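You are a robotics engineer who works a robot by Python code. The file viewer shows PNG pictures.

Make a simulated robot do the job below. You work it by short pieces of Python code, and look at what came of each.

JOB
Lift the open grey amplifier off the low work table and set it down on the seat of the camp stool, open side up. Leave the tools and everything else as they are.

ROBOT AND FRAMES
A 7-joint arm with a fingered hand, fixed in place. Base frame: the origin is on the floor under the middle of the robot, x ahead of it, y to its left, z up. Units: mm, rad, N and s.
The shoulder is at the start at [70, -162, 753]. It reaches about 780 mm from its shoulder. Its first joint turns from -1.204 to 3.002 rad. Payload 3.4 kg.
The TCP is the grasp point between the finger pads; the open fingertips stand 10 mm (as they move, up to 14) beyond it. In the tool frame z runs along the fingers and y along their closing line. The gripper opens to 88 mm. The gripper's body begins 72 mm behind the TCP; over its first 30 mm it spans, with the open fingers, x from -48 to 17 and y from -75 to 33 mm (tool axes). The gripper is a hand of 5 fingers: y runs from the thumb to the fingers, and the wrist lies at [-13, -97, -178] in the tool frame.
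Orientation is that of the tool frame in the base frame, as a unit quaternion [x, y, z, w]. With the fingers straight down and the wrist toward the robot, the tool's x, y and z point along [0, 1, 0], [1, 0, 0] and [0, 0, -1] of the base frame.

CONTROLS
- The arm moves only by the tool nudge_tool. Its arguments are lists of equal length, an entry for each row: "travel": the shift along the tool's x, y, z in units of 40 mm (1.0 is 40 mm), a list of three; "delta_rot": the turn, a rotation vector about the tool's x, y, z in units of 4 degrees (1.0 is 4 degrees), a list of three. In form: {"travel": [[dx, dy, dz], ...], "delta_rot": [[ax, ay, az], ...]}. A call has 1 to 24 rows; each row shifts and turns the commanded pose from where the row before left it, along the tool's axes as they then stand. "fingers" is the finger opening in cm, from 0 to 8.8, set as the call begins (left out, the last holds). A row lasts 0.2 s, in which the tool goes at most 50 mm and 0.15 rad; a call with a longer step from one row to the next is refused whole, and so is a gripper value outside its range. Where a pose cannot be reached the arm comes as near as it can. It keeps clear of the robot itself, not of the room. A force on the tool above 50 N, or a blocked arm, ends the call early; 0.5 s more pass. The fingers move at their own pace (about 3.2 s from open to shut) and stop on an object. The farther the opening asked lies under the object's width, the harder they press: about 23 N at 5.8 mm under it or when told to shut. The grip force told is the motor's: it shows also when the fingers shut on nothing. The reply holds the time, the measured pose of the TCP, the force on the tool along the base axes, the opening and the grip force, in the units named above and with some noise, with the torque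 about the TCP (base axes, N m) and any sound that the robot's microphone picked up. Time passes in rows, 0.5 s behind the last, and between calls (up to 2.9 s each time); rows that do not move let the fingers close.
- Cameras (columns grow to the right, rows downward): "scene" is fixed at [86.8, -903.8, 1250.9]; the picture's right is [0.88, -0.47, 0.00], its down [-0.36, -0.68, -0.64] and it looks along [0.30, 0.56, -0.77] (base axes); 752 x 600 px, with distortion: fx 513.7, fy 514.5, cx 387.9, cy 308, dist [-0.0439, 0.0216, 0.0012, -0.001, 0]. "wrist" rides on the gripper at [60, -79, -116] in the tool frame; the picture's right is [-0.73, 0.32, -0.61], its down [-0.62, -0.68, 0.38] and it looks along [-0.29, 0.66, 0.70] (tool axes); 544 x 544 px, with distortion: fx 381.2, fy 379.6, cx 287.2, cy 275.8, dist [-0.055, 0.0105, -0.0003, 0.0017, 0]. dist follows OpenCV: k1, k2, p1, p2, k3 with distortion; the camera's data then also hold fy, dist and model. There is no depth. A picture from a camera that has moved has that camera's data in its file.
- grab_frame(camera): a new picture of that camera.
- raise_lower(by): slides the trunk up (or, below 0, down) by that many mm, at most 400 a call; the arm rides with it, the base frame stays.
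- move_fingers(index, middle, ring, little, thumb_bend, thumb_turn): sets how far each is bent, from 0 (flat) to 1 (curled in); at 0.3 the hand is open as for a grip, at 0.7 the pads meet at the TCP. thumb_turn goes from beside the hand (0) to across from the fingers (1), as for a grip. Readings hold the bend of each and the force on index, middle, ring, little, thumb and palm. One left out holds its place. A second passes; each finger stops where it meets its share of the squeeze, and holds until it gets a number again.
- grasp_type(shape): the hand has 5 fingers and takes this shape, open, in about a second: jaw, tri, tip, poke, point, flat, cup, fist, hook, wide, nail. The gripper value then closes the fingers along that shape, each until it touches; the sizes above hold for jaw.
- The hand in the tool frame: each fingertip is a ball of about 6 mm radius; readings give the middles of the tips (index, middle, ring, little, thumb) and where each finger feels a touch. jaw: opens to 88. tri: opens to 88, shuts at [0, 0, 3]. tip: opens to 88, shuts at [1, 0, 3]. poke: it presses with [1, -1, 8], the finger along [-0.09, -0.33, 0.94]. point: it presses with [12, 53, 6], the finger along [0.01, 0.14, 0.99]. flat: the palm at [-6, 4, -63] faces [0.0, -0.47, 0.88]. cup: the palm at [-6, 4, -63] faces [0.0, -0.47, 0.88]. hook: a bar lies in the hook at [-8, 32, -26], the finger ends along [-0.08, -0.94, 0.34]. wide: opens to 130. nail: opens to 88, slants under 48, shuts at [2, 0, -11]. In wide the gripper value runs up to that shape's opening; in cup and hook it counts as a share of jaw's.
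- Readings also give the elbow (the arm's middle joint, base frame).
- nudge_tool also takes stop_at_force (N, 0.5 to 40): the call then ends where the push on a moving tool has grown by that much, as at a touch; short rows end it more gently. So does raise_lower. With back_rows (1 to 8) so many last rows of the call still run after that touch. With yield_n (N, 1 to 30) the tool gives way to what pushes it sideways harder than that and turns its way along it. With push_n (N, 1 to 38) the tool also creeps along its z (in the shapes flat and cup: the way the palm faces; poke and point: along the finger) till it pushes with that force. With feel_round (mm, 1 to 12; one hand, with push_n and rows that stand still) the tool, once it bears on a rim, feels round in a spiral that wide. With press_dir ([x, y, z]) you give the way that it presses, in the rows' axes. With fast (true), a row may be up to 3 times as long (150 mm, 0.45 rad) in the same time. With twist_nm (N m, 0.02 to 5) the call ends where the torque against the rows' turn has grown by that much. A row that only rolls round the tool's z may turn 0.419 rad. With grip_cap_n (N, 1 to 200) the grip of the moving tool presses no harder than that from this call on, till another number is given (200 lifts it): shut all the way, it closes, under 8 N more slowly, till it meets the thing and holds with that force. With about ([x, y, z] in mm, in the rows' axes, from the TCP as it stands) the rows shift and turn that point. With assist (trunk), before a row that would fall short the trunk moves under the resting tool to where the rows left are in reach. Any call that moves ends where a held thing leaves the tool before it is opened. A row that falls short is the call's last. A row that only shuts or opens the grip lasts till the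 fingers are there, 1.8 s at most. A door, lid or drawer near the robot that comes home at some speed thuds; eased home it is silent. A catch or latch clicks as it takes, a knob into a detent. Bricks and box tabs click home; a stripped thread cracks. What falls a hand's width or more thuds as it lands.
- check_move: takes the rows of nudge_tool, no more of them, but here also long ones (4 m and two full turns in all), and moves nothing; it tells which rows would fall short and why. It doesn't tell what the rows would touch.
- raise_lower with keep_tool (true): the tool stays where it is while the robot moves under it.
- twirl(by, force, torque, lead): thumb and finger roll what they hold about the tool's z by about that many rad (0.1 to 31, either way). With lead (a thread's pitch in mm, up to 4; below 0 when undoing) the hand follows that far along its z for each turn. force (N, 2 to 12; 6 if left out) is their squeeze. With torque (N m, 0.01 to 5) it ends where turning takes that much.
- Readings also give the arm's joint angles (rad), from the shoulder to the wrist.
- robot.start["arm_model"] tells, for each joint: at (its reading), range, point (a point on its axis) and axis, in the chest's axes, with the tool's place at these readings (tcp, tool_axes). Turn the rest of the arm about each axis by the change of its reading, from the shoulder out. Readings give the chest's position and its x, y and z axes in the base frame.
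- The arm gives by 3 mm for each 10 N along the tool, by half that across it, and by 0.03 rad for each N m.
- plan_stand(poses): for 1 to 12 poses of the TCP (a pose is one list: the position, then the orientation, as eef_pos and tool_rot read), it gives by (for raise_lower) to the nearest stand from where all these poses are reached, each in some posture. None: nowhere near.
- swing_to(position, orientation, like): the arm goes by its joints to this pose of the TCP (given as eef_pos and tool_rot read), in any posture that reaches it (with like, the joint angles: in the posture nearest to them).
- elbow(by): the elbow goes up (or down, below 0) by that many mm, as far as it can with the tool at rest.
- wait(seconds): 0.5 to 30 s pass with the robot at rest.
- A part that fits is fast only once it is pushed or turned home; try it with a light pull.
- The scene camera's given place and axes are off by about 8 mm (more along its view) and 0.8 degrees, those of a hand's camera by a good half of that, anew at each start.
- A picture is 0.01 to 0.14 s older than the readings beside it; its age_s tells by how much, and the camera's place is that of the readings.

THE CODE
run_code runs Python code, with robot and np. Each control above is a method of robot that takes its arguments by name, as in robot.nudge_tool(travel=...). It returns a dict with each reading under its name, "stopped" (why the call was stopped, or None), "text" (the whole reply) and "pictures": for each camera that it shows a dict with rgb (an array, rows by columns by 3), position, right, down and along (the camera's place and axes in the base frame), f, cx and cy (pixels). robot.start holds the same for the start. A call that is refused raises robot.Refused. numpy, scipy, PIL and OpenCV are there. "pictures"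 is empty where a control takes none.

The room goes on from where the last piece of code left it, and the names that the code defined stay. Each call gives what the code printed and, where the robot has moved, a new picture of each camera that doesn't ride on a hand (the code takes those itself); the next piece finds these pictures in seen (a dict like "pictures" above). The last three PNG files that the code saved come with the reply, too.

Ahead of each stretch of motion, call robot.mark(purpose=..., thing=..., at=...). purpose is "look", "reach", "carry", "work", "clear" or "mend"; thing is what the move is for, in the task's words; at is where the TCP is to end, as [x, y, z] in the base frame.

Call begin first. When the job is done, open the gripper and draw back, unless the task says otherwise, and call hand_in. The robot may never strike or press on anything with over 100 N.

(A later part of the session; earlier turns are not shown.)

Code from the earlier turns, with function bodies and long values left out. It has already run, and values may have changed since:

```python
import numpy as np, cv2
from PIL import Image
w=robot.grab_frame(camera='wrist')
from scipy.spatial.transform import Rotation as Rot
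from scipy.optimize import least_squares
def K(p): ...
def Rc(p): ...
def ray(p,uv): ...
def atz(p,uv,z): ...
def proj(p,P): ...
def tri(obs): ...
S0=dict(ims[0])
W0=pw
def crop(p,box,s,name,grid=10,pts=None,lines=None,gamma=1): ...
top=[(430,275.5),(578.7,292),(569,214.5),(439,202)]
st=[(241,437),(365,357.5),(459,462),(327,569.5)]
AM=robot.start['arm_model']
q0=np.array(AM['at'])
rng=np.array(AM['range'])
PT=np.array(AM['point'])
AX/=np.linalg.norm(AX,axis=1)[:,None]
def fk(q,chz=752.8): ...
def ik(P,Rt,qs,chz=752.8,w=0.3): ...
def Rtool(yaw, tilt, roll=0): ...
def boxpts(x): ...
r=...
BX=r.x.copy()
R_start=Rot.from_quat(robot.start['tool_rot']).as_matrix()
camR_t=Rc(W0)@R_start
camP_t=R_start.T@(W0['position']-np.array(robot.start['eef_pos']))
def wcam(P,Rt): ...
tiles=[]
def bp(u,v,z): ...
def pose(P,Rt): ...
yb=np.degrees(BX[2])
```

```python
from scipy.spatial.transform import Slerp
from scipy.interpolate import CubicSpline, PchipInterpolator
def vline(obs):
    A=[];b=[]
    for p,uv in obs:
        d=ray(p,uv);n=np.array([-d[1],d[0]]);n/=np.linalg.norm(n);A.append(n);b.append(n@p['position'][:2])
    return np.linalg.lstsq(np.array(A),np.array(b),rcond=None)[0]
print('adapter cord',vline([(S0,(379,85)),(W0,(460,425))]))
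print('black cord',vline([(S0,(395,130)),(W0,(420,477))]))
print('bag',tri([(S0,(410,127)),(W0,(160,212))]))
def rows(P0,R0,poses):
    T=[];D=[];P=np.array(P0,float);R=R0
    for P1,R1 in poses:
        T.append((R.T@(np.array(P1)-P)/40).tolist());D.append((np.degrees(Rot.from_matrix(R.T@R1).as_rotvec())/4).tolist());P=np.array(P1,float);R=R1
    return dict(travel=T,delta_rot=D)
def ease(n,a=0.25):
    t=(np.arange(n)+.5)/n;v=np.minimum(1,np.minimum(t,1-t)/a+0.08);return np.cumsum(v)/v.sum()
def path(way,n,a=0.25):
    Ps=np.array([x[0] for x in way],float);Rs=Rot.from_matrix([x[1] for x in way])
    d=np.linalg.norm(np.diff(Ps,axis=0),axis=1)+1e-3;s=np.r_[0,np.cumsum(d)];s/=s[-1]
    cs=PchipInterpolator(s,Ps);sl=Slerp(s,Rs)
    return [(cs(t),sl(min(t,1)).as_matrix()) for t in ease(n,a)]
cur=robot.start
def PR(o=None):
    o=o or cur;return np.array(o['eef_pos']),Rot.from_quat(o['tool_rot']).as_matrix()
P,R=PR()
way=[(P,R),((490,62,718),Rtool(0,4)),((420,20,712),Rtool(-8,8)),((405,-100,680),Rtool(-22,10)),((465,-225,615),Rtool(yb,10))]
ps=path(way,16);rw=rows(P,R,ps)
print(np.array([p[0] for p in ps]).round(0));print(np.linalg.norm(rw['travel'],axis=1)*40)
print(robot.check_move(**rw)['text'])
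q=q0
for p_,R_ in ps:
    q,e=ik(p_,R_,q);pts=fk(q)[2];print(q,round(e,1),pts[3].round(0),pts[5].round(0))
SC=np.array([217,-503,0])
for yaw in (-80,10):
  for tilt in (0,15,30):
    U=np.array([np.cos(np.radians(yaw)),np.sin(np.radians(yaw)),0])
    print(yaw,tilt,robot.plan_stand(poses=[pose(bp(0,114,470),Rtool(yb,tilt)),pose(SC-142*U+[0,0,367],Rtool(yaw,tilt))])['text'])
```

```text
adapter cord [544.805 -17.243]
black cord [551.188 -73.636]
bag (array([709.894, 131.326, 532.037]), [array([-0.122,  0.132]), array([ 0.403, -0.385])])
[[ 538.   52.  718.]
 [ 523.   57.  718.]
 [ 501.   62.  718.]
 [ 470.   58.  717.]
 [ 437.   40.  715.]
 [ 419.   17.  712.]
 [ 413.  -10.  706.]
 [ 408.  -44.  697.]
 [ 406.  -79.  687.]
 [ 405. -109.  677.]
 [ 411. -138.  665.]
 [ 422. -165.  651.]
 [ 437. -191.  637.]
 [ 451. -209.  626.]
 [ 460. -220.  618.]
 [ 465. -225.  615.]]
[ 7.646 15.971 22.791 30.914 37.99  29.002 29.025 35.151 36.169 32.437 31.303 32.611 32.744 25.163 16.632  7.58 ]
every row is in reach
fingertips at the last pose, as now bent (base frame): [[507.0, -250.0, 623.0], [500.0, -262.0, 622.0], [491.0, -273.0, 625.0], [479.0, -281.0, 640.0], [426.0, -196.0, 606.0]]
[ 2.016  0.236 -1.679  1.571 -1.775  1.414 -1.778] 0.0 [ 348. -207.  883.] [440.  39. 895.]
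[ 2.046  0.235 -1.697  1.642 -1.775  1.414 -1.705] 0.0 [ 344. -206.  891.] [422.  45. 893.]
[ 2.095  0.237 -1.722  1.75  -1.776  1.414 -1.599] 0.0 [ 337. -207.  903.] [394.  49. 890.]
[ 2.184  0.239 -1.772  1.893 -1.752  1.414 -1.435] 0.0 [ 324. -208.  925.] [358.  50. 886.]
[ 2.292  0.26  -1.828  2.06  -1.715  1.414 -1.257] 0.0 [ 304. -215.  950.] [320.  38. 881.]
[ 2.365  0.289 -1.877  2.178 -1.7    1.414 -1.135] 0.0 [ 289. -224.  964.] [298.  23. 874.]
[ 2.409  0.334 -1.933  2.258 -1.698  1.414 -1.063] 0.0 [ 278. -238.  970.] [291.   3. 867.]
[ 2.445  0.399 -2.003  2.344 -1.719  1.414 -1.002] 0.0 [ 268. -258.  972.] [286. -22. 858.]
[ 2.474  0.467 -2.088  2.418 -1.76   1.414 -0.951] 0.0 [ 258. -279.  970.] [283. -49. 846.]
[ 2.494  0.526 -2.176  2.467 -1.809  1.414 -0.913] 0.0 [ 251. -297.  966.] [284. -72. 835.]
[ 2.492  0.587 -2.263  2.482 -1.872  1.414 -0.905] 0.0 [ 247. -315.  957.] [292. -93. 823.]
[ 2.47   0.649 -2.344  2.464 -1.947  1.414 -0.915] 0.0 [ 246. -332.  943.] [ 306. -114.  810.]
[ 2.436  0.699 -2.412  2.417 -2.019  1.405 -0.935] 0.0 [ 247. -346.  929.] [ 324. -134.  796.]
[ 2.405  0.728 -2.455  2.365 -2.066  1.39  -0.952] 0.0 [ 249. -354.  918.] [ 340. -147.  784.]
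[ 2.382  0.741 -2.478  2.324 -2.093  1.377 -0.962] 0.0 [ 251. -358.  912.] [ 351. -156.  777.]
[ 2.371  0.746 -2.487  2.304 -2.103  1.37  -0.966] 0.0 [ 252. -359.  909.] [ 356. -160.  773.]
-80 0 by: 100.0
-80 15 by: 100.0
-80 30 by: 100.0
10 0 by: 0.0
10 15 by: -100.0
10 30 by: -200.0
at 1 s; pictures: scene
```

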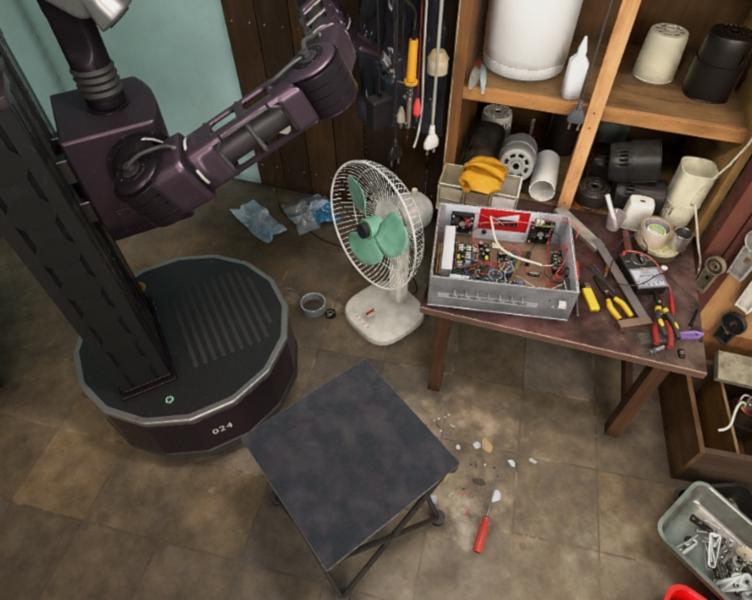

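```python
robot.mark(purpose='reach',thing='open grey amplifier',at=[465,-225,615])
cur=robot.nudge_tool(**rw);print(cur['text'])
def avg(cam,n=4):
    ims=[robot.grab_frame(camera=cam)['pictures'][cam] for i in range(n)]
    p=dict(ims[-1]);p['rgb']=np.mean([i['rgb'] for i in ims],0).astype(np.uint8);return p
W1=avg('wrist')
crop(W1,(0,0,400,400),3,'a.png',grid=20)
```

```text
time_s: 5.5
eef_pos: [464.4, -224.4, 617.5]
tool_rot: [0.89, 0.448, 0.04, 0.076]
force: [-0.4, 0.0, 0.5]
wrist_torque: [-0.03, 0.01, -0.01]
grip_width: 87.8
finger_force: 0.0
shape: jaw
bend: [0.3, 0.3, 0.3, 0.3, 0.3, 0.97]
finger forces: [0.1, 0.0, 0.0, 0.0, 0.1, 0.0]
fingertips: [[5.4, 49.9, 1.9], [-8.7, 50.4, 3.2], [-23.0, 50.1, 0.7], [-35.7, 47.9, -15.7], [-0.1, -50.8, 1.0]]
joint angles: [2.428, 0.698, -2.559, 2.311, -2.089, 1.309, -0.934]
elbow: [248.6, -346.5, 923.3]
joints allow a turn about the tool's z of: [0.524, -1.222]
trunk travel left (down, up): [-240.0, 700.0]
chest position: [0.3, -2.0, 754.7]
chest axes: [[1.0, 0.0, -0.0005], [0.0, 1.0, 0.0017], [0.0005, -0.0017, 1.0]]
at 8 s; pictures: scene, a.png
```

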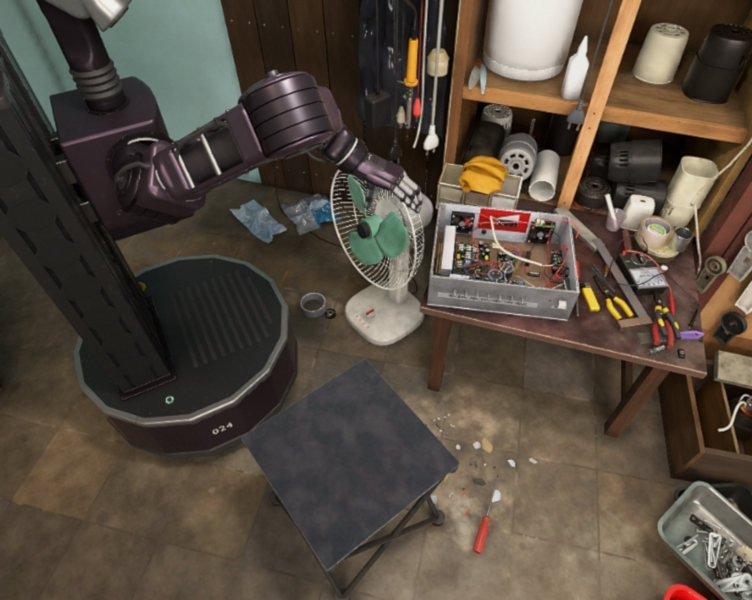

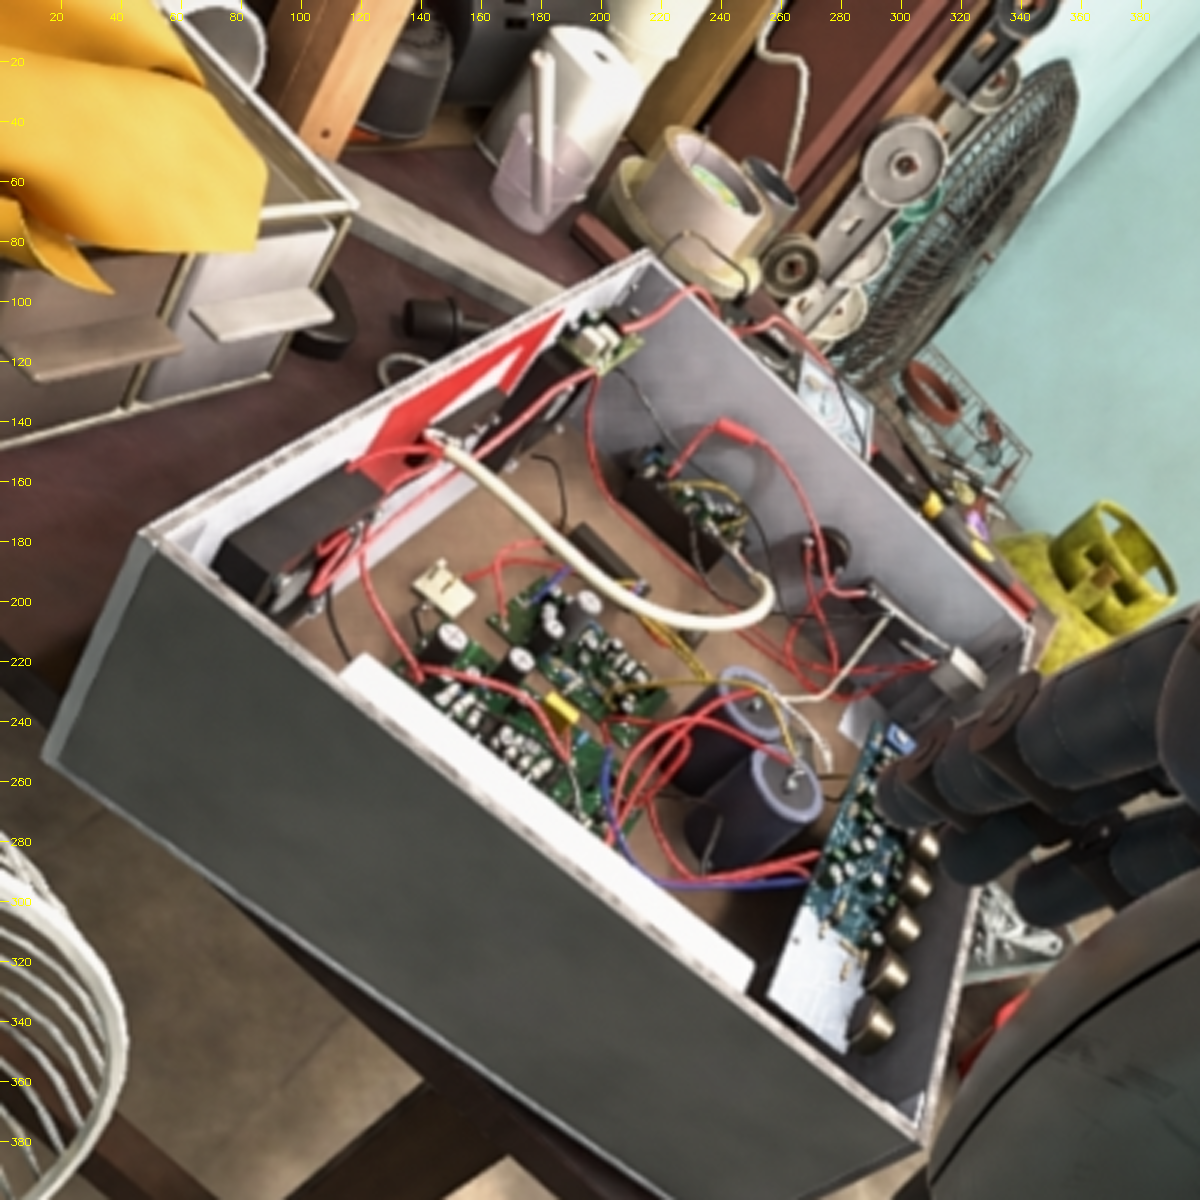

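```python
S1=avg('scene',8);H1=cur
P,R=PR()
tips=np.array(cur['fingertips'])@R.T+P
crop(S1,(310,120,440,230),9,'a.png',pts=proj(S1,tips),gamma=0.65)
crop(W1,(180,170,544,544),3,'b.png',grid=20,pts=proj(W1,tips),gamma=0.6)
crop(W1,(0,70,360,400),4,'c.png',grid=20)
print(proj(S1,tips),proj(W1,tips))
```

```text
[[419.154 205.254]
 [418.731 210.521]
 [417.61  214.383]
 [414.551 211.928]
 [367.567 208.988]] [[310.571 257.581]
 [329.48  276.319]
 [352.713 292.726]
 [394.898 300.179]
 [232.56  477.436]]
at 8 s; pictures: a.png, b.png, c.png
```

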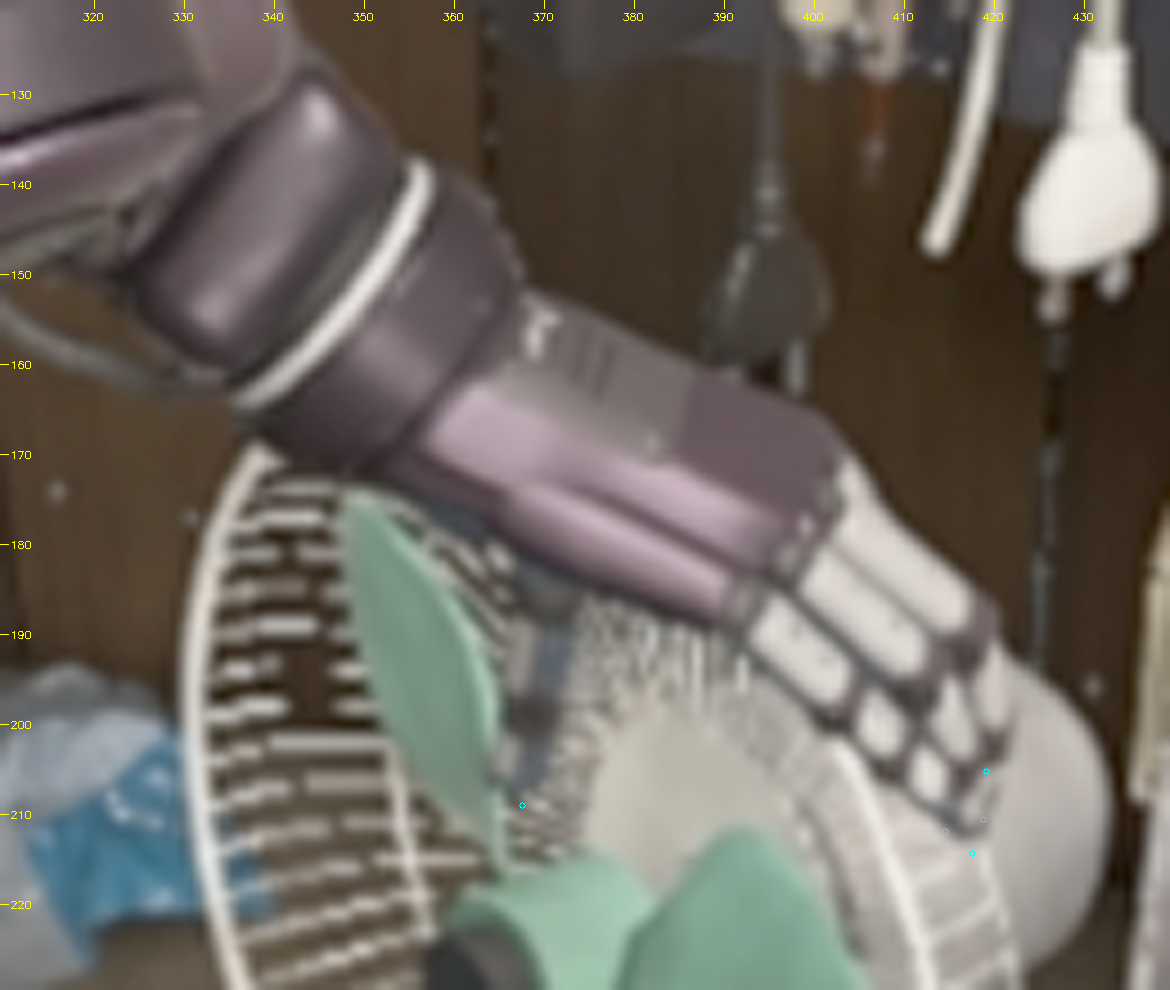

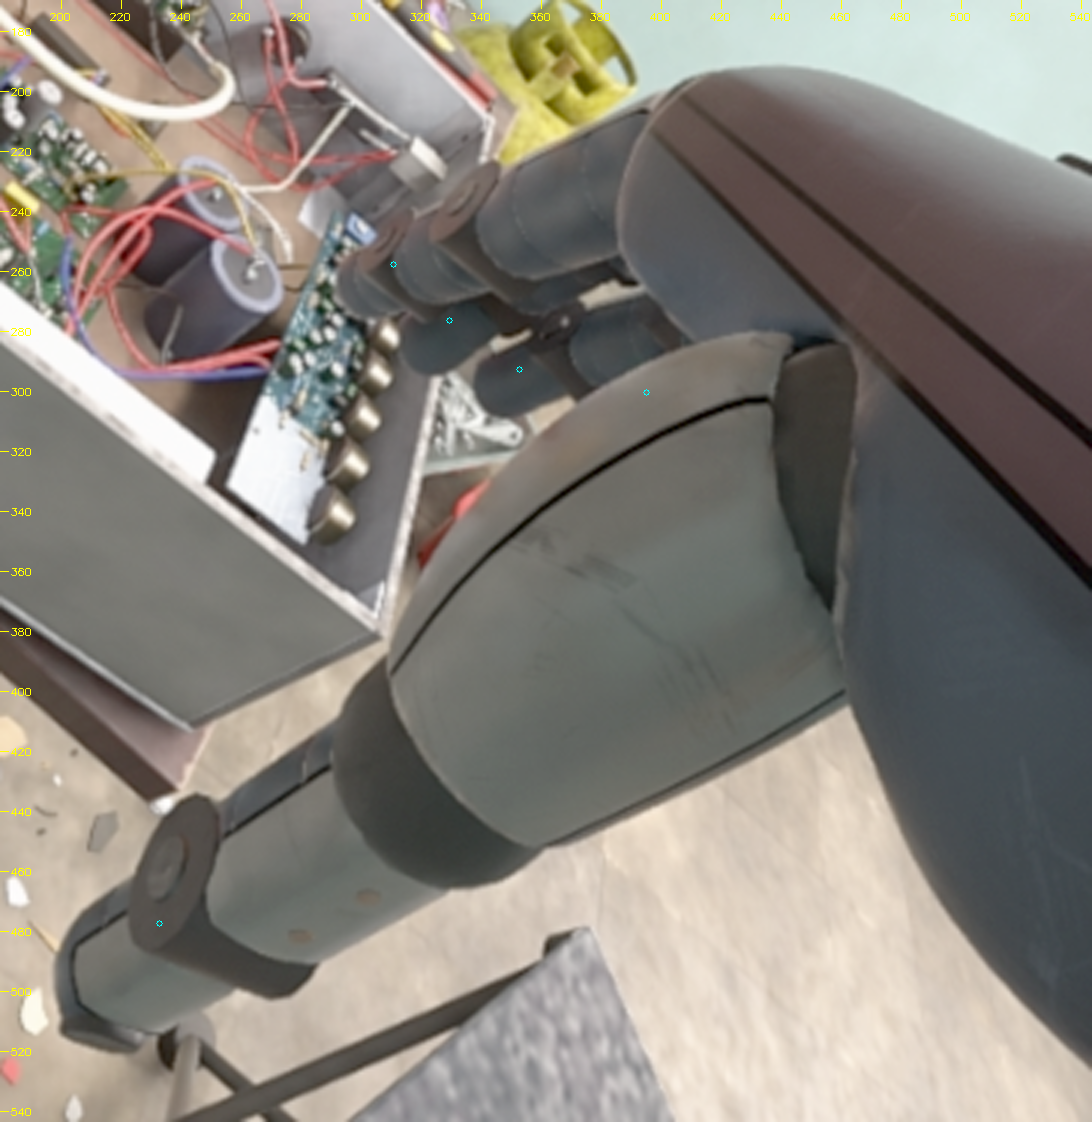

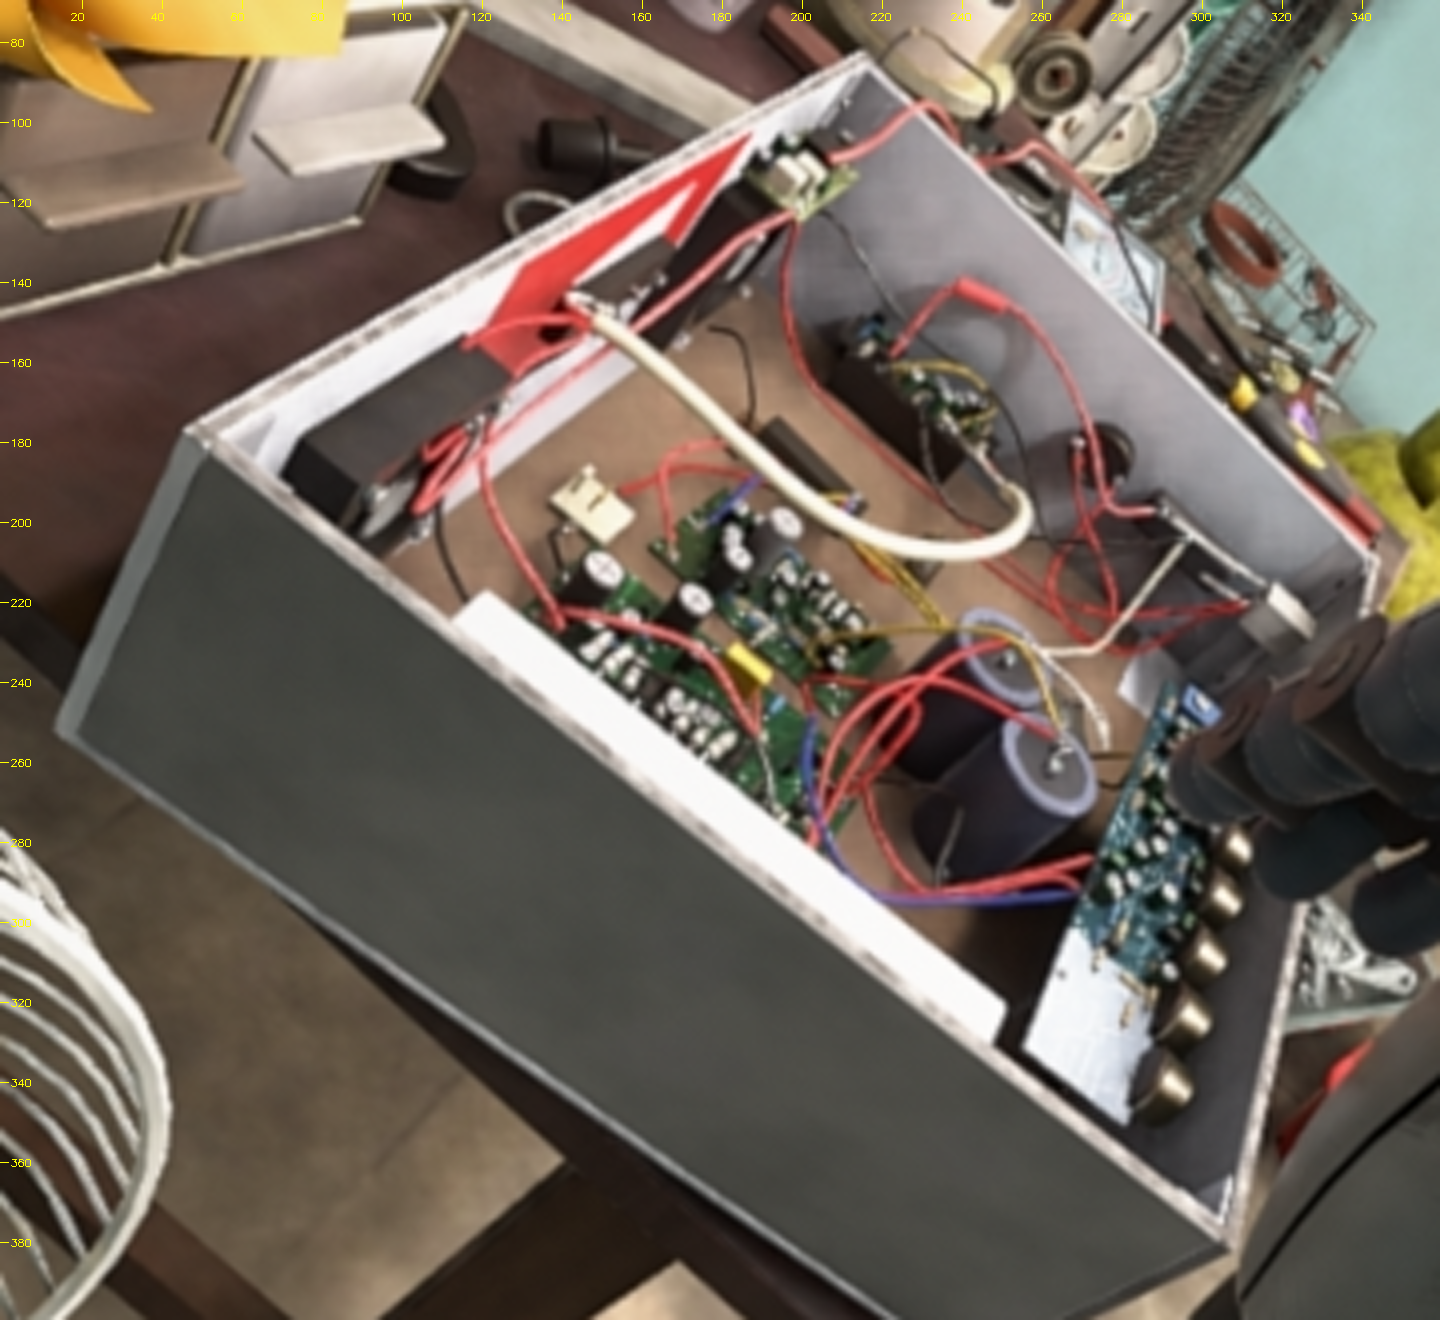

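```python
def adj(p,d):
    q=dict(p);M=Rc(p);q['position']=p['position']+M.T@d[:3];M=Rot.from_rotvec(d[3:]).as_matrix()@M;q['right'],q['down'],q['along']=M;return q
feat={'cap1':[('S',(494.5,274)),('W0',(428.5,532)),('W1',(262,260.5))],
'cap2':[('S',(506,267)),('W0',(427,504)),('W1',(250.5,234))],
'fanknob':[('S',(414.3,188.5)),('W0',(189.5,363))],
'cordend':[('S',(413.5,147.5)),('W0',(189,285))],
'hs_back_in':[('S',(455.5,225.3)),('W1',(121.5,217))],
'hs_front_in':[('S',(451.8,269)),('W1',(251,320))],
'screw':[('S',(564,202.3)),('W1',(108,44))],
'yel':[('S',(486,256.3)),('W0',(383.5,485)),('W1',(187.5,234.5))],
'drawer':[('S',(521.8,176.5)),('W1',(119,68))],
'tablecorner':[('S',(420,306.3)),('W1',(238.5,433))],
}
names=list(feat)
def box8(x):
    a=np.array([x[0],x[1],0]);u=np.array([np.cos(x[2]),np.sin(x[2]),0]);v=np.array([-u[1],u[0],0]);Z=np.array([0,0,1.])
    c=[a,a+u*x[3],a+u*x[3]+v*x[4],a+v*x[4]]
    return np.array([k+Z*x[6] for k in c]+[k+Z*(x[6]-x[5]) for k in c])
def seat(x):
    u=np.array([np.cos(x[3]),np.sin(x[3]),0]);v=np.array([-u[1],u[0],0]);return np.array([x[:3]+x[4]/2*(a*u+b*v) for a,b in[(-1,1),(1,1),(1,-1),(-1,-1)]])
def feet(x):
    y=x.copy();y[2]=10;y[4]=x[5];return seat(y)
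bobs=[('S',0,(430,275.5)),('S',1,(578.9,292.3)),('S',2,(569,214.5)),('S',3,(439,202)),('S',4,(426.5,304.3)),('S',5,(567,320.5)),('W0',1,(512.5,507.5)),
('W1',0,(307.5,381.5)),('W1',1,(344.5,209)),('W1',2,(215.5,82)),('W1',3,(45.5,176.5)),('W1',7,(13,251.5)),('W1',4,(243,413))]
tipsW=[(0,(304,263)),(1,(325,282)),(2,(350,296)),(4,(218,499))]
def res(x):
    C={'S':adj(S0,x[:6]),'W0':adj(W0,x[6:12]),'W1':adj(W1,x[6:12])}
    r=[x[:3]/[5,5,8],x[3:6]/0.009,x[6:9]/[3,3,5],x[9:12]/0.006]
    B=box8(x[12:19])
    for c,i,uv in bobs: r.append((proj(C[c],B[i])[0]-uv)/(0.5 if c=='S' else 1.2))
    s=seat(x[19:25]);r.append((proj(C['S'],s)-np.array(st)).ravel()/0.7);r.append((proj(C['W1'],s[1])[0]-(376,478))/2)
    f=feet(x[19:25]);r.append((proj(C['S'],f[[2,3,0]])-np.array([(437,517),(341,598),(277,498)])).ravel()/1.5)
    for i,uv in tipsW: r.append((proj(C['W1'],tips[i])[0]-uv)/3)
    r.append((proj(C['S'],tips[4])[0]-(368,206))/1.2);r.append((proj(C['S'],tips[2])[0]-(417,210.5))/1.5)
    for k,n in enumerate(names):
        for c,uv in feat[n]: r.append((proj(C[c],x[25+3*k:28+3*k])[0]-uv)/(0.6 if c=='S' else 1.3))
    return np.concatenate(r)
C0={'S':S0,'W0':W0,'W1':W1}
x0=np.r_[np.zeros(12),BX,524,217,-503,335,0.17,297,275,np.concatenate([tri([(C0[c],uv) for c,uv in feat[n]])[0] for n in names])]
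sol=least_squares(res,x0,x_scale='jac',loss='soft_l1');x=sol.x
print(x[:12]);print('box',x[12:19],np.degrees(x[14]));print('seat',x[19:25],np.degrees(x[22]));print(np.abs(sol.fun).max(),sol.fun.round(1))
print('sd',np.sqrt(np.diag(np.linalg.inv(sol.jac.T@sol.jac)))[12:25])
dS,dW=x[:6].copy(),x[6:12].copy();BX=x[12:19].copy();ST=x[19:25].copy()
U=np.array([np.cos(BX[2]),np.sin(BX[2]),0]);V=np.array([-U[1],U[0],0]);yb=np.degrees(BX[2])
def uvz(P): d=np.array(P)-[BX[0],BX[1],0];return np.array([d@U,d@V,d[...,2]]).T
for k,n in enumerate(names): print(n,x[25+3*k:28+3*k],uvz(x[25+3*k:28+3*k]))
Sa=adj(S0,dS);zh=x[25+3*4+2]
print([uvz(atz(Sa,u_,zh)) for u_ in [(445,224.8),(440.7,268)]])
```

```text
[ -2.438  -3.156 -12.417   0.015  -0.006   0.001   2.535  -1.883   6.001  -0.005  -0.002   0.002]
box [ 483.047 -349.296   -0.64   288.749  228.564   87.181  517.972] -36.66277950611036
seat [ 195.71  -569.368  453.393    0.166  259.833  258.471] 9.538011709799354
69.02492986685422 [-0.5 -0.6 -1.6  1.6 -0.6  0.1  0.8 -0.6  1.2 -0.8 -0.4  0.3 -0.2  0.8  0.1  0.4  0.7  0.3  0.1 -1.   1.1 -0.4 -0.9 -0.8  0.3 -0.1  0.4 -0.1  0.6  0.  -0.3
 -0.1 -0.4  0.3  0.3  0.4 -0.6  0.1  0.1 -0.8 -0.1 -0.2  0.4  0.8 -0.  -0.7 -0.8 69.  -0.1 13.6  3.  11.8  3.7 12.9  0.4 -0.  -0.1  0.  -0.4  1.   0.6 -0.9
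 -1.5 -1.7 -0.8 -0.6  0.  -0.  -0.3  0.1  0.2 -0.1 -0.2  0.2  0.2 -0.3  0.1  0.  -0.1  0.1  0.1 -0.1  0.8 -0.5 -0.5  0.6 -0.3  0.3  0.  -0.3 -0.1  0.1  0.
 -0.1  0.2 -0.6 -0.1  0.6 -0.1 -0.1 -0.  -0.4  0.2  0.2 -0.4 33.5  0.1 -2.3 -0.8  0.3  0.1 -0.7]
sd [1.367 2.658 0.005 3.179 2.252 1.414 2.285 2.957 4.882 3.322 0.006 3.168 6.097]
cap1 [ 626.169 -378.407  478.225] [132.19   62.107 478.225]
cap2 [ 659.939 -372.859  477.092] [155.966  86.722 477.092]
fanknob [657.067   0.236 425.6  ] [-69.115 384.29  425.6  ]
cordend [688.844  62.437 502.56 ] [-80.764 453.16  502.56 ]
hs_back_in [ 627.55  -225.534  490.211] [ 42.016 185.561 490.211]
hs_front_in [ 548.258 -332.855  489.419] [ 42.494  52.126 489.419]
screw [ 945.672 -240.819  446.327] [306.329 363.252 446.327]
yel [ 658.215 -309.159  453.298] [116.547 136.79  453.298]
drawer [ 809.265 -226.365  503.565] [188.278 293.397 503.565]
tablecorner [ 467.923 -344.364  426.382] [-15.076  -5.074 426.382]
[array([ 19.063, 184.388, 490.211]), array([ 19.747,  51.015, 490.211])]
at 8 s; pictures: none, as the robot has not moved
```

```python
feat.pop('drawer');names=list(feat)
def res(x):
    C={'S':adj(S0,x[:6]),'W0':adj(W0,x[6:12]),'W1':adj(W1,x[6:12])}
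    r=[x[:3]/[5,5,8],x[3:6]/0.009,x[6:9]/[3,3,5],x[9:12]/0.006]
    B=box8(x[12:19])
    for c,i,uv in bobs: r.append((proj(C[c],B[i])[0]-uv)/(0.5 if c=='S' else 1.2))
    s=seat(x[19:25]);r.append((proj(C['S'],s)-np.array(st)).ravel()/0.7);r.append((proj(C['W1'],s[2])[0]-(376,478))/2)
    f=feet(x[19:25]);r.append((proj(C['S'],f[[2,3,0]])-np.array([(437,517),(341,598),(277,498)])).ravel()/1.5)
    r.append((proj(C['W1'],f[2])[0]-(243,517))/3)
    for i,uv in tipsW: r.append((proj(C['W1'],tips[i])[0]-uv)/3)
    r.append((proj(C['S'],tips[4])[0]-(368,206))/1.2);r.append((proj(C['S'],tips[2])[0]-(417,210.5))/1.5)
    for k,n in enumerate(names):
        for c,uv in feat[n]: r.append((proj(C[c],x[25+3*k:28+3*k])[0]-uv)/(0.6 if c=='S' else 1.3))
    return np.concatenate(r)
x0=np.r_[np.zeros(12),BX,217,-503,335,0.17,297,275,np.concatenate([tri([(C0[c],uv) for c,uv in feat[n]])[0] for n in names])]
sol=least_squares(res,x0,x_scale='jac',loss='soft_l1');x=sol.x
print(x[:12]);print('box',x[12:19],np.degrees(x[14]));print('seat',x[19:25],np.degrees(x[22]));print(np.abs(sol.fun).max())
print('sd',np.sqrt(np.diag(np.linalg.inv(sol.jac.T@sol.jac)))[12:25])
dS,dW=x[:6].copy(),x[6:12].copy();BX=x[12:19].copy();ST=x[19:25].copy()
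U=np.array([np.cos(BX[2]),np.sin(BX[2]),0]);V=np.array([-U[1],U[0],0]);yb=np.degrees(BX[2])
for k,n in enumerate(names): print(n,x[25+3*k:28+3*k],uvz(x[25+3*k:28+3*k]))
Sa=adj(S0,dS);zh=x[25+3*4+2]
print([uvz(atz(Sa,u_,zh)) for u_ in [(445,224.8),(440.7,268)]])
Wa=adj(W1,dW);P1,R1=PR(H1)
def toolx(p,uv,xv):
    o=R1.T@(p['position']-P1);d=R1.T@ray(p,uv);return o+d*(xv-o[0])/d[0]
print('thumb IP',toolx(Wa,(236,459),7),'idx DIP',toolx(Wa,(311,247),13),'idx PIP',toolx(Wa,(334,234),14),'idx mcp',toolx(Wa,(400,205),17))
print('thumb scene',[toolx(Sa,u_,0) for u_ in [(368,206),(369,199),(370,186),(365,178)]])
print('little scene',[toolx(Sa,u_,-40) for u_ in [(391,188),(402,199),(408.5,205),(414,209.5)]])
print('wall thick',uvz(atz(Wa,(150,246.5),BX[6])),uvz(atz(Wa,(280,357),BX[6])),uvz(atz(Wa,(277,359.5),BX[6])))
crop(W1,(230,290,330,400),10,'a.png')
crop(W1,(20,150,140,260),9,'b.png')
```

```text
[-2.348  0.837 -2.548  0.007 -0.004 -0.001  2.491 -2.383  5.413 -0.002 -0.003  0.001]
box [ 481.696 -346.286   -0.643  285.38   226.269   86.236  520.54 ] -36.82290663489728
seat [ 212.867 -514.908  340.575    0.168  294.19   273.138] 9.610177795750696
1.372334946543333
sd [1.126 1.722 0.004 1.754 1.45  1.165 1.534 2.03  3.07  3.033 0.005 1.999 3.152]
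cap1 [ 623.28  -375.191  481.122] [130.66   61.719 481.122]
cap2 [ 656.71  -369.713  480.027] [154.138  86.14  480.027]
fanknob [654.548   1.311 430.767] [-69.964 381.846 430.767]
cordend [686.126  62.821 507.065] [-81.552 450.01  507.065]
hs_back_in [ 624.532 -223.893  493.862] [ 40.983 183.582 493.862]
hs_front_in [ 546.236 -330.023  492.373] [ 41.916  51.7   492.373]
screw [ 938.707 -239.645  450.724] [301.918 359.272 450.724]
yel [ 655.06  -306.455  456.765] [114.903 135.789 456.765]
tablecorner [ 466.704 -341.124  430.16 ] [-15.095  -4.853 430.16 ]
[array([ 18.41 , 182.83 , 493.862]), array([ 19.345,  49.869, 493.862])]
thumb IP [  7.    -43.581 -12.869] idx DIP [ 13.     43.203 -13.509] idx PIP [ 14.     38.657 -29.908] idx mcp [ 17.     21.879 -65.73 ]
thumb scene [array([ -0.   , -48.762,   3.25 ]), array([  0.   , -43.365, -13.526]), array([  0.   , -35.356, -43.627]), array([ -0.   , -41.202, -62.165])]
little scene [array([-40.   ,  14.274, -66.33 ]), array([-40.   ,  30.296, -40.966]), array([-40.   ,  40.182, -26.729]), array([-40.   ,  48.868, -15.825])]
wall thick [  9.249 152.279 520.54 ] [  2.461  30.179 520.54 ] [ -1.331  32.006 520.54 ]
at 8 s; pictures: a.png, b.png
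```

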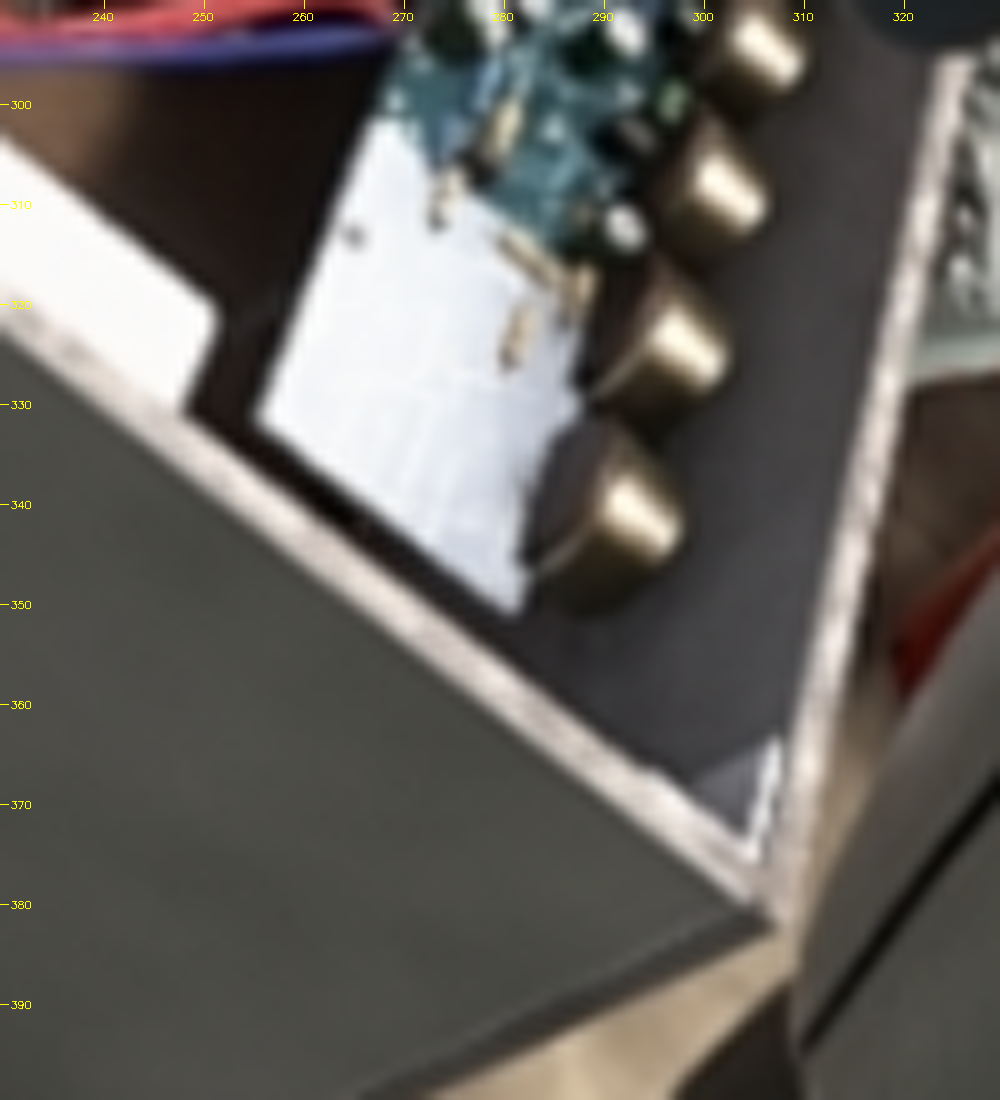

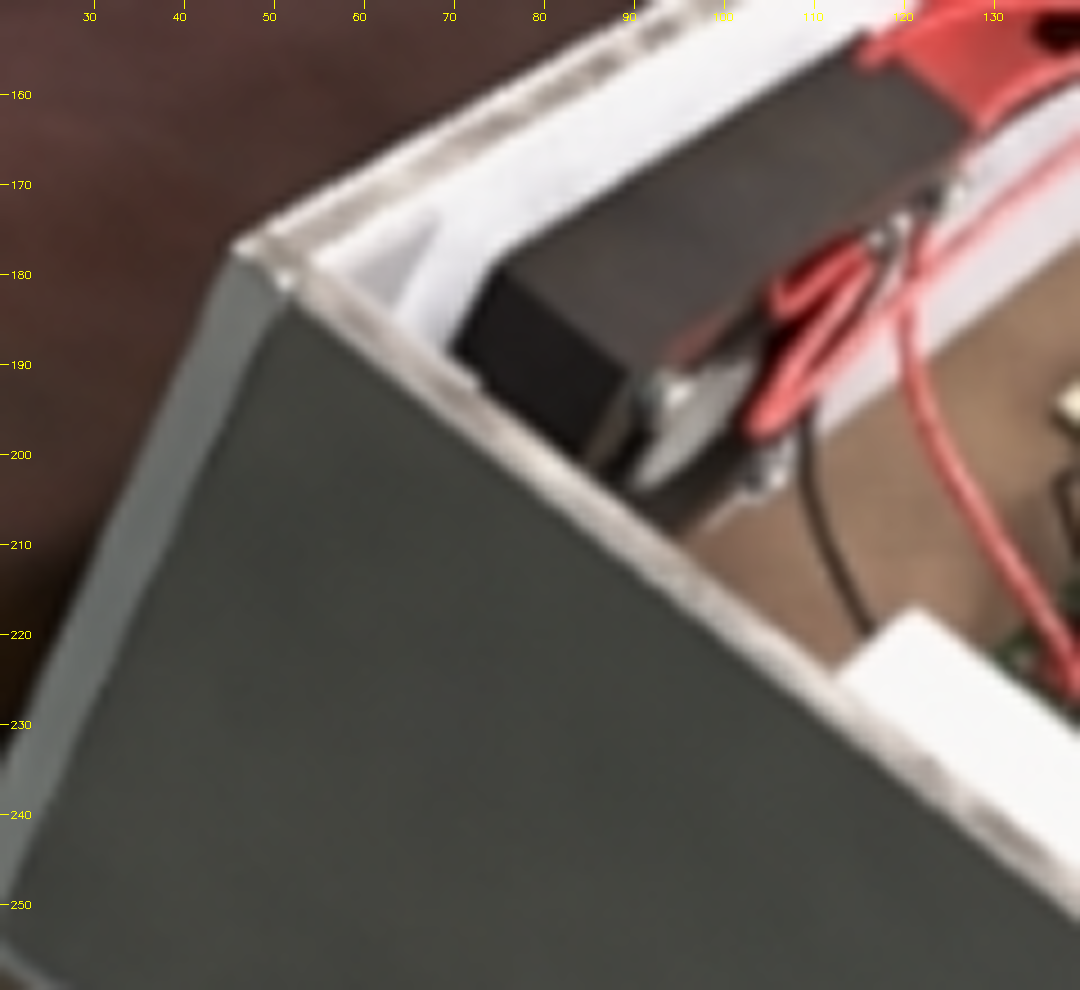

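```python
print(proj(Sa,tips))
for nm,xv,uvs in [('little',-42,[(391.5,187),(402.5,199),(408.5,205)]),('ring',-28,[(397.5,181),(412,196),(416.5,205)]),('middle',-13,[(402,174),(418,190),(420,202)])]:
    print(nm,[toolx(Sa,u_,xv).round(0) for u_ in uvs])
for xv in (10,12,14,16): print(xv,toolx(Wa,(311,247),xv),toolx(Wa,(334,234),xv))
print('ring DIP',[toolx(Wa,(366,277),xv) for xv in (-15,-17,-19)])
crop(S1,(355,155,430,220),14,'a.png',pts=proj(Sa,tips),gamma=0.8)
crop(W1,(280,190,440,320),7,'b.png',pts=proj(Wa,tips),gamma=0.5)
def bp(u,v,z): return np.array([BX[0],BX[1],z])+U*u+V*v
for yaw in (np.degrees(ST[3])-90,np.degrees(ST[3])):
  Uf=np.array([np.cos(np.radians(yaw)),np.sin(np.radians(yaw)),0])
  for tilt in (12,25):
    Pf=ST[:3]-142*Uf+[0,0,35]
    for ch in (600,680,753,830,900):
        q,e=ik(Pf,Rtool(yaw,tilt),np.array(cur['joint angles']),ch);print(round(yaw),tilt,ch,q,round(e,1),fk(q,ch)[2][[3,5]].round(0).tolist())
```

```text
[[418.304 201.38 ]
 [417.896 206.643]
 [416.794 210.501]
 [413.763 208.046]
 [366.773 205.152]]
little [array([-42.,  16., -70.]), array([-42.,  32., -42.]), array([-42.,  41., -28.])]
ring [array([-28.,  25., -72.]), array([-28.,  47., -37.]), array([-28.,  52., -16.])]
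middle [array([-13.,  32., -75.]), array([-13.,  56., -39.]), array([-13.,  57., -11.])]
10 [10.    50.849 -6.957] [ 10.     48.672 -22.447]
12 [ 12.     45.752 -11.325] [ 12.     43.665 -26.178]
14 [ 14.     40.655 -15.693] [ 14.     38.657 -29.908]
16 [ 16.     35.557 -20.062] [ 16.     33.649 -33.639]
ring DIP [array([-15.   ,  47.867, -18.153]), array([-17.   ,  51.152, -15.573]), array([-19.   ,  54.436, -12.994])]
-80 12 600 [ 2.064  0.192 -2.566  2.513 -1.395  1.414  0.296] 190.0 [[351.0, -206.0, 725.0], [269.0, -74.0, 512.0]]
-80 12 680 [-1.152  2.326 -0.241  2.513 -2.642  1.414  0.273] 45.7 [[270.0, -392.0, 740.0], [190.0, -279.0, 516.0]]
-80 12 753 [ 1.433  1.533 -2.566  2.29  -2.862  1.414 -0.427] 74.5 [[93.0, -470.0, 726.0], [179.0, -316.0, 532.0]]
-80 12 830 [ 1.127  1.137 -2.566  2.058 -2.862  1.414 -0.011] 51.1 [[190.0, -436.0, 747.0], [174.0, -292.0, 528.0]]
-80 12 900 [ 0.928  0.846 -2.566  1.802 -2.776  1.414  0.201] 23.7 [[229.0, -383.0, 752.0], [166.0, -265.0, 526.0]]
-80 25 600 [ 1.946 -0.159 -2.566  2.513 -1.225  1.414  0.582] 183.5 [[360.0, -98.0, 689.0], [222.0, -34.0, 475.0]]
-80 25 680 [-1.152  2.533 -0.23   2.513 -2.438  1.414  0.367] 73.1 [[309.0, -344.0, 757.0], [212.0, -266.0, 526.0]]
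-80 25 753 [ 1.364  1.411 -2.566  2.152 -2.862  1.414 -0.33 ] 127.7 [[128.0, -465.0, 717.0], [192.0, -326.0, 503.0]]
-80 25 830 [ 1.064  1.023 -2.566  1.884 -2.8    1.414  0.042] 102.1 [[210.0, -418.0, 725.0], [186.0, -300.0, 492.0]]
-80 25 900 [ 0.851  0.698 -2.566  1.56  -2.62   1.414  0.206] 68.1 [[239.0, -349.0, 720.0], [182.0, -261.0, 479.0]]
10 12 600 [ 0.905  2.375 -2.046  1.622 -2.862 -0.932 -2.229] 0.0 [[-100.0, -394.0, 717.0], [-55.0, -573.0, 529.0]]
10 12 680 [ 1.15   2.248 -2.288  1.511 -2.862 -0.865 -2.333] 0.0 [[-99.0, -416.0, 735.0], [-55.0, -573.0, 529.0]]
10 12 753 [ 1.444  2.167 -2.566  1.362 -2.862 -0.837 -2.407] 4.8 [[-93.0, -426.0, 750.0], [-53.0, -571.0, 534.0]]
10 12 830 [ 1.457  2.164 -2.566  1.479 -2.862 -0.626 -2.435] 69.7 [[-92.0, -427.0, 825.0], [-30.0, -549.0, 601.0]]
10 12 900 [ 1.455  2.137 -2.566  1.541 -2.862 -0.489 -2.433] 131.6 [[-85.0, -431.0, 894.0], [-10.0, -538.0, 666.0]]
10 25 600 [ 1.152  2.399 -2.157  1.504 -2.862 -1.104 -2.259] 0.0 [[-130.0, -389.0, 672.0], [-86.0, -578.0, 496.0]]
10 25 680 [ 1.402  2.293 -2.42   1.354 -2.862 -1.087 -2.371] 0.0 [[-121.0, -406.0, 691.0], [-86.0, -578.0, 496.0]]
10 25 753 [ 1.557  2.27  -2.566  1.325 -2.862 -0.987 -2.44 ] 29.0 [[-118.0, -409.0, 732.0], [-76.0, -565.0, 525.0]]
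10 25 830 [ 1.572  2.289 -2.566  1.44  -2.862 -0.781 -2.482] 93.4 [[-122.0, -405.0, 806.0], [-58.0, -543.0, 592.0]]
10 25 900 [ 1.585  2.297 -2.566  1.512 -2.862 -0.631 -2.505] 154.3 [[-123.0, -404.0, 874.0], [-44.0, -530.0, 658.0]]
at 8 s; pictures: a.png, b.png
```

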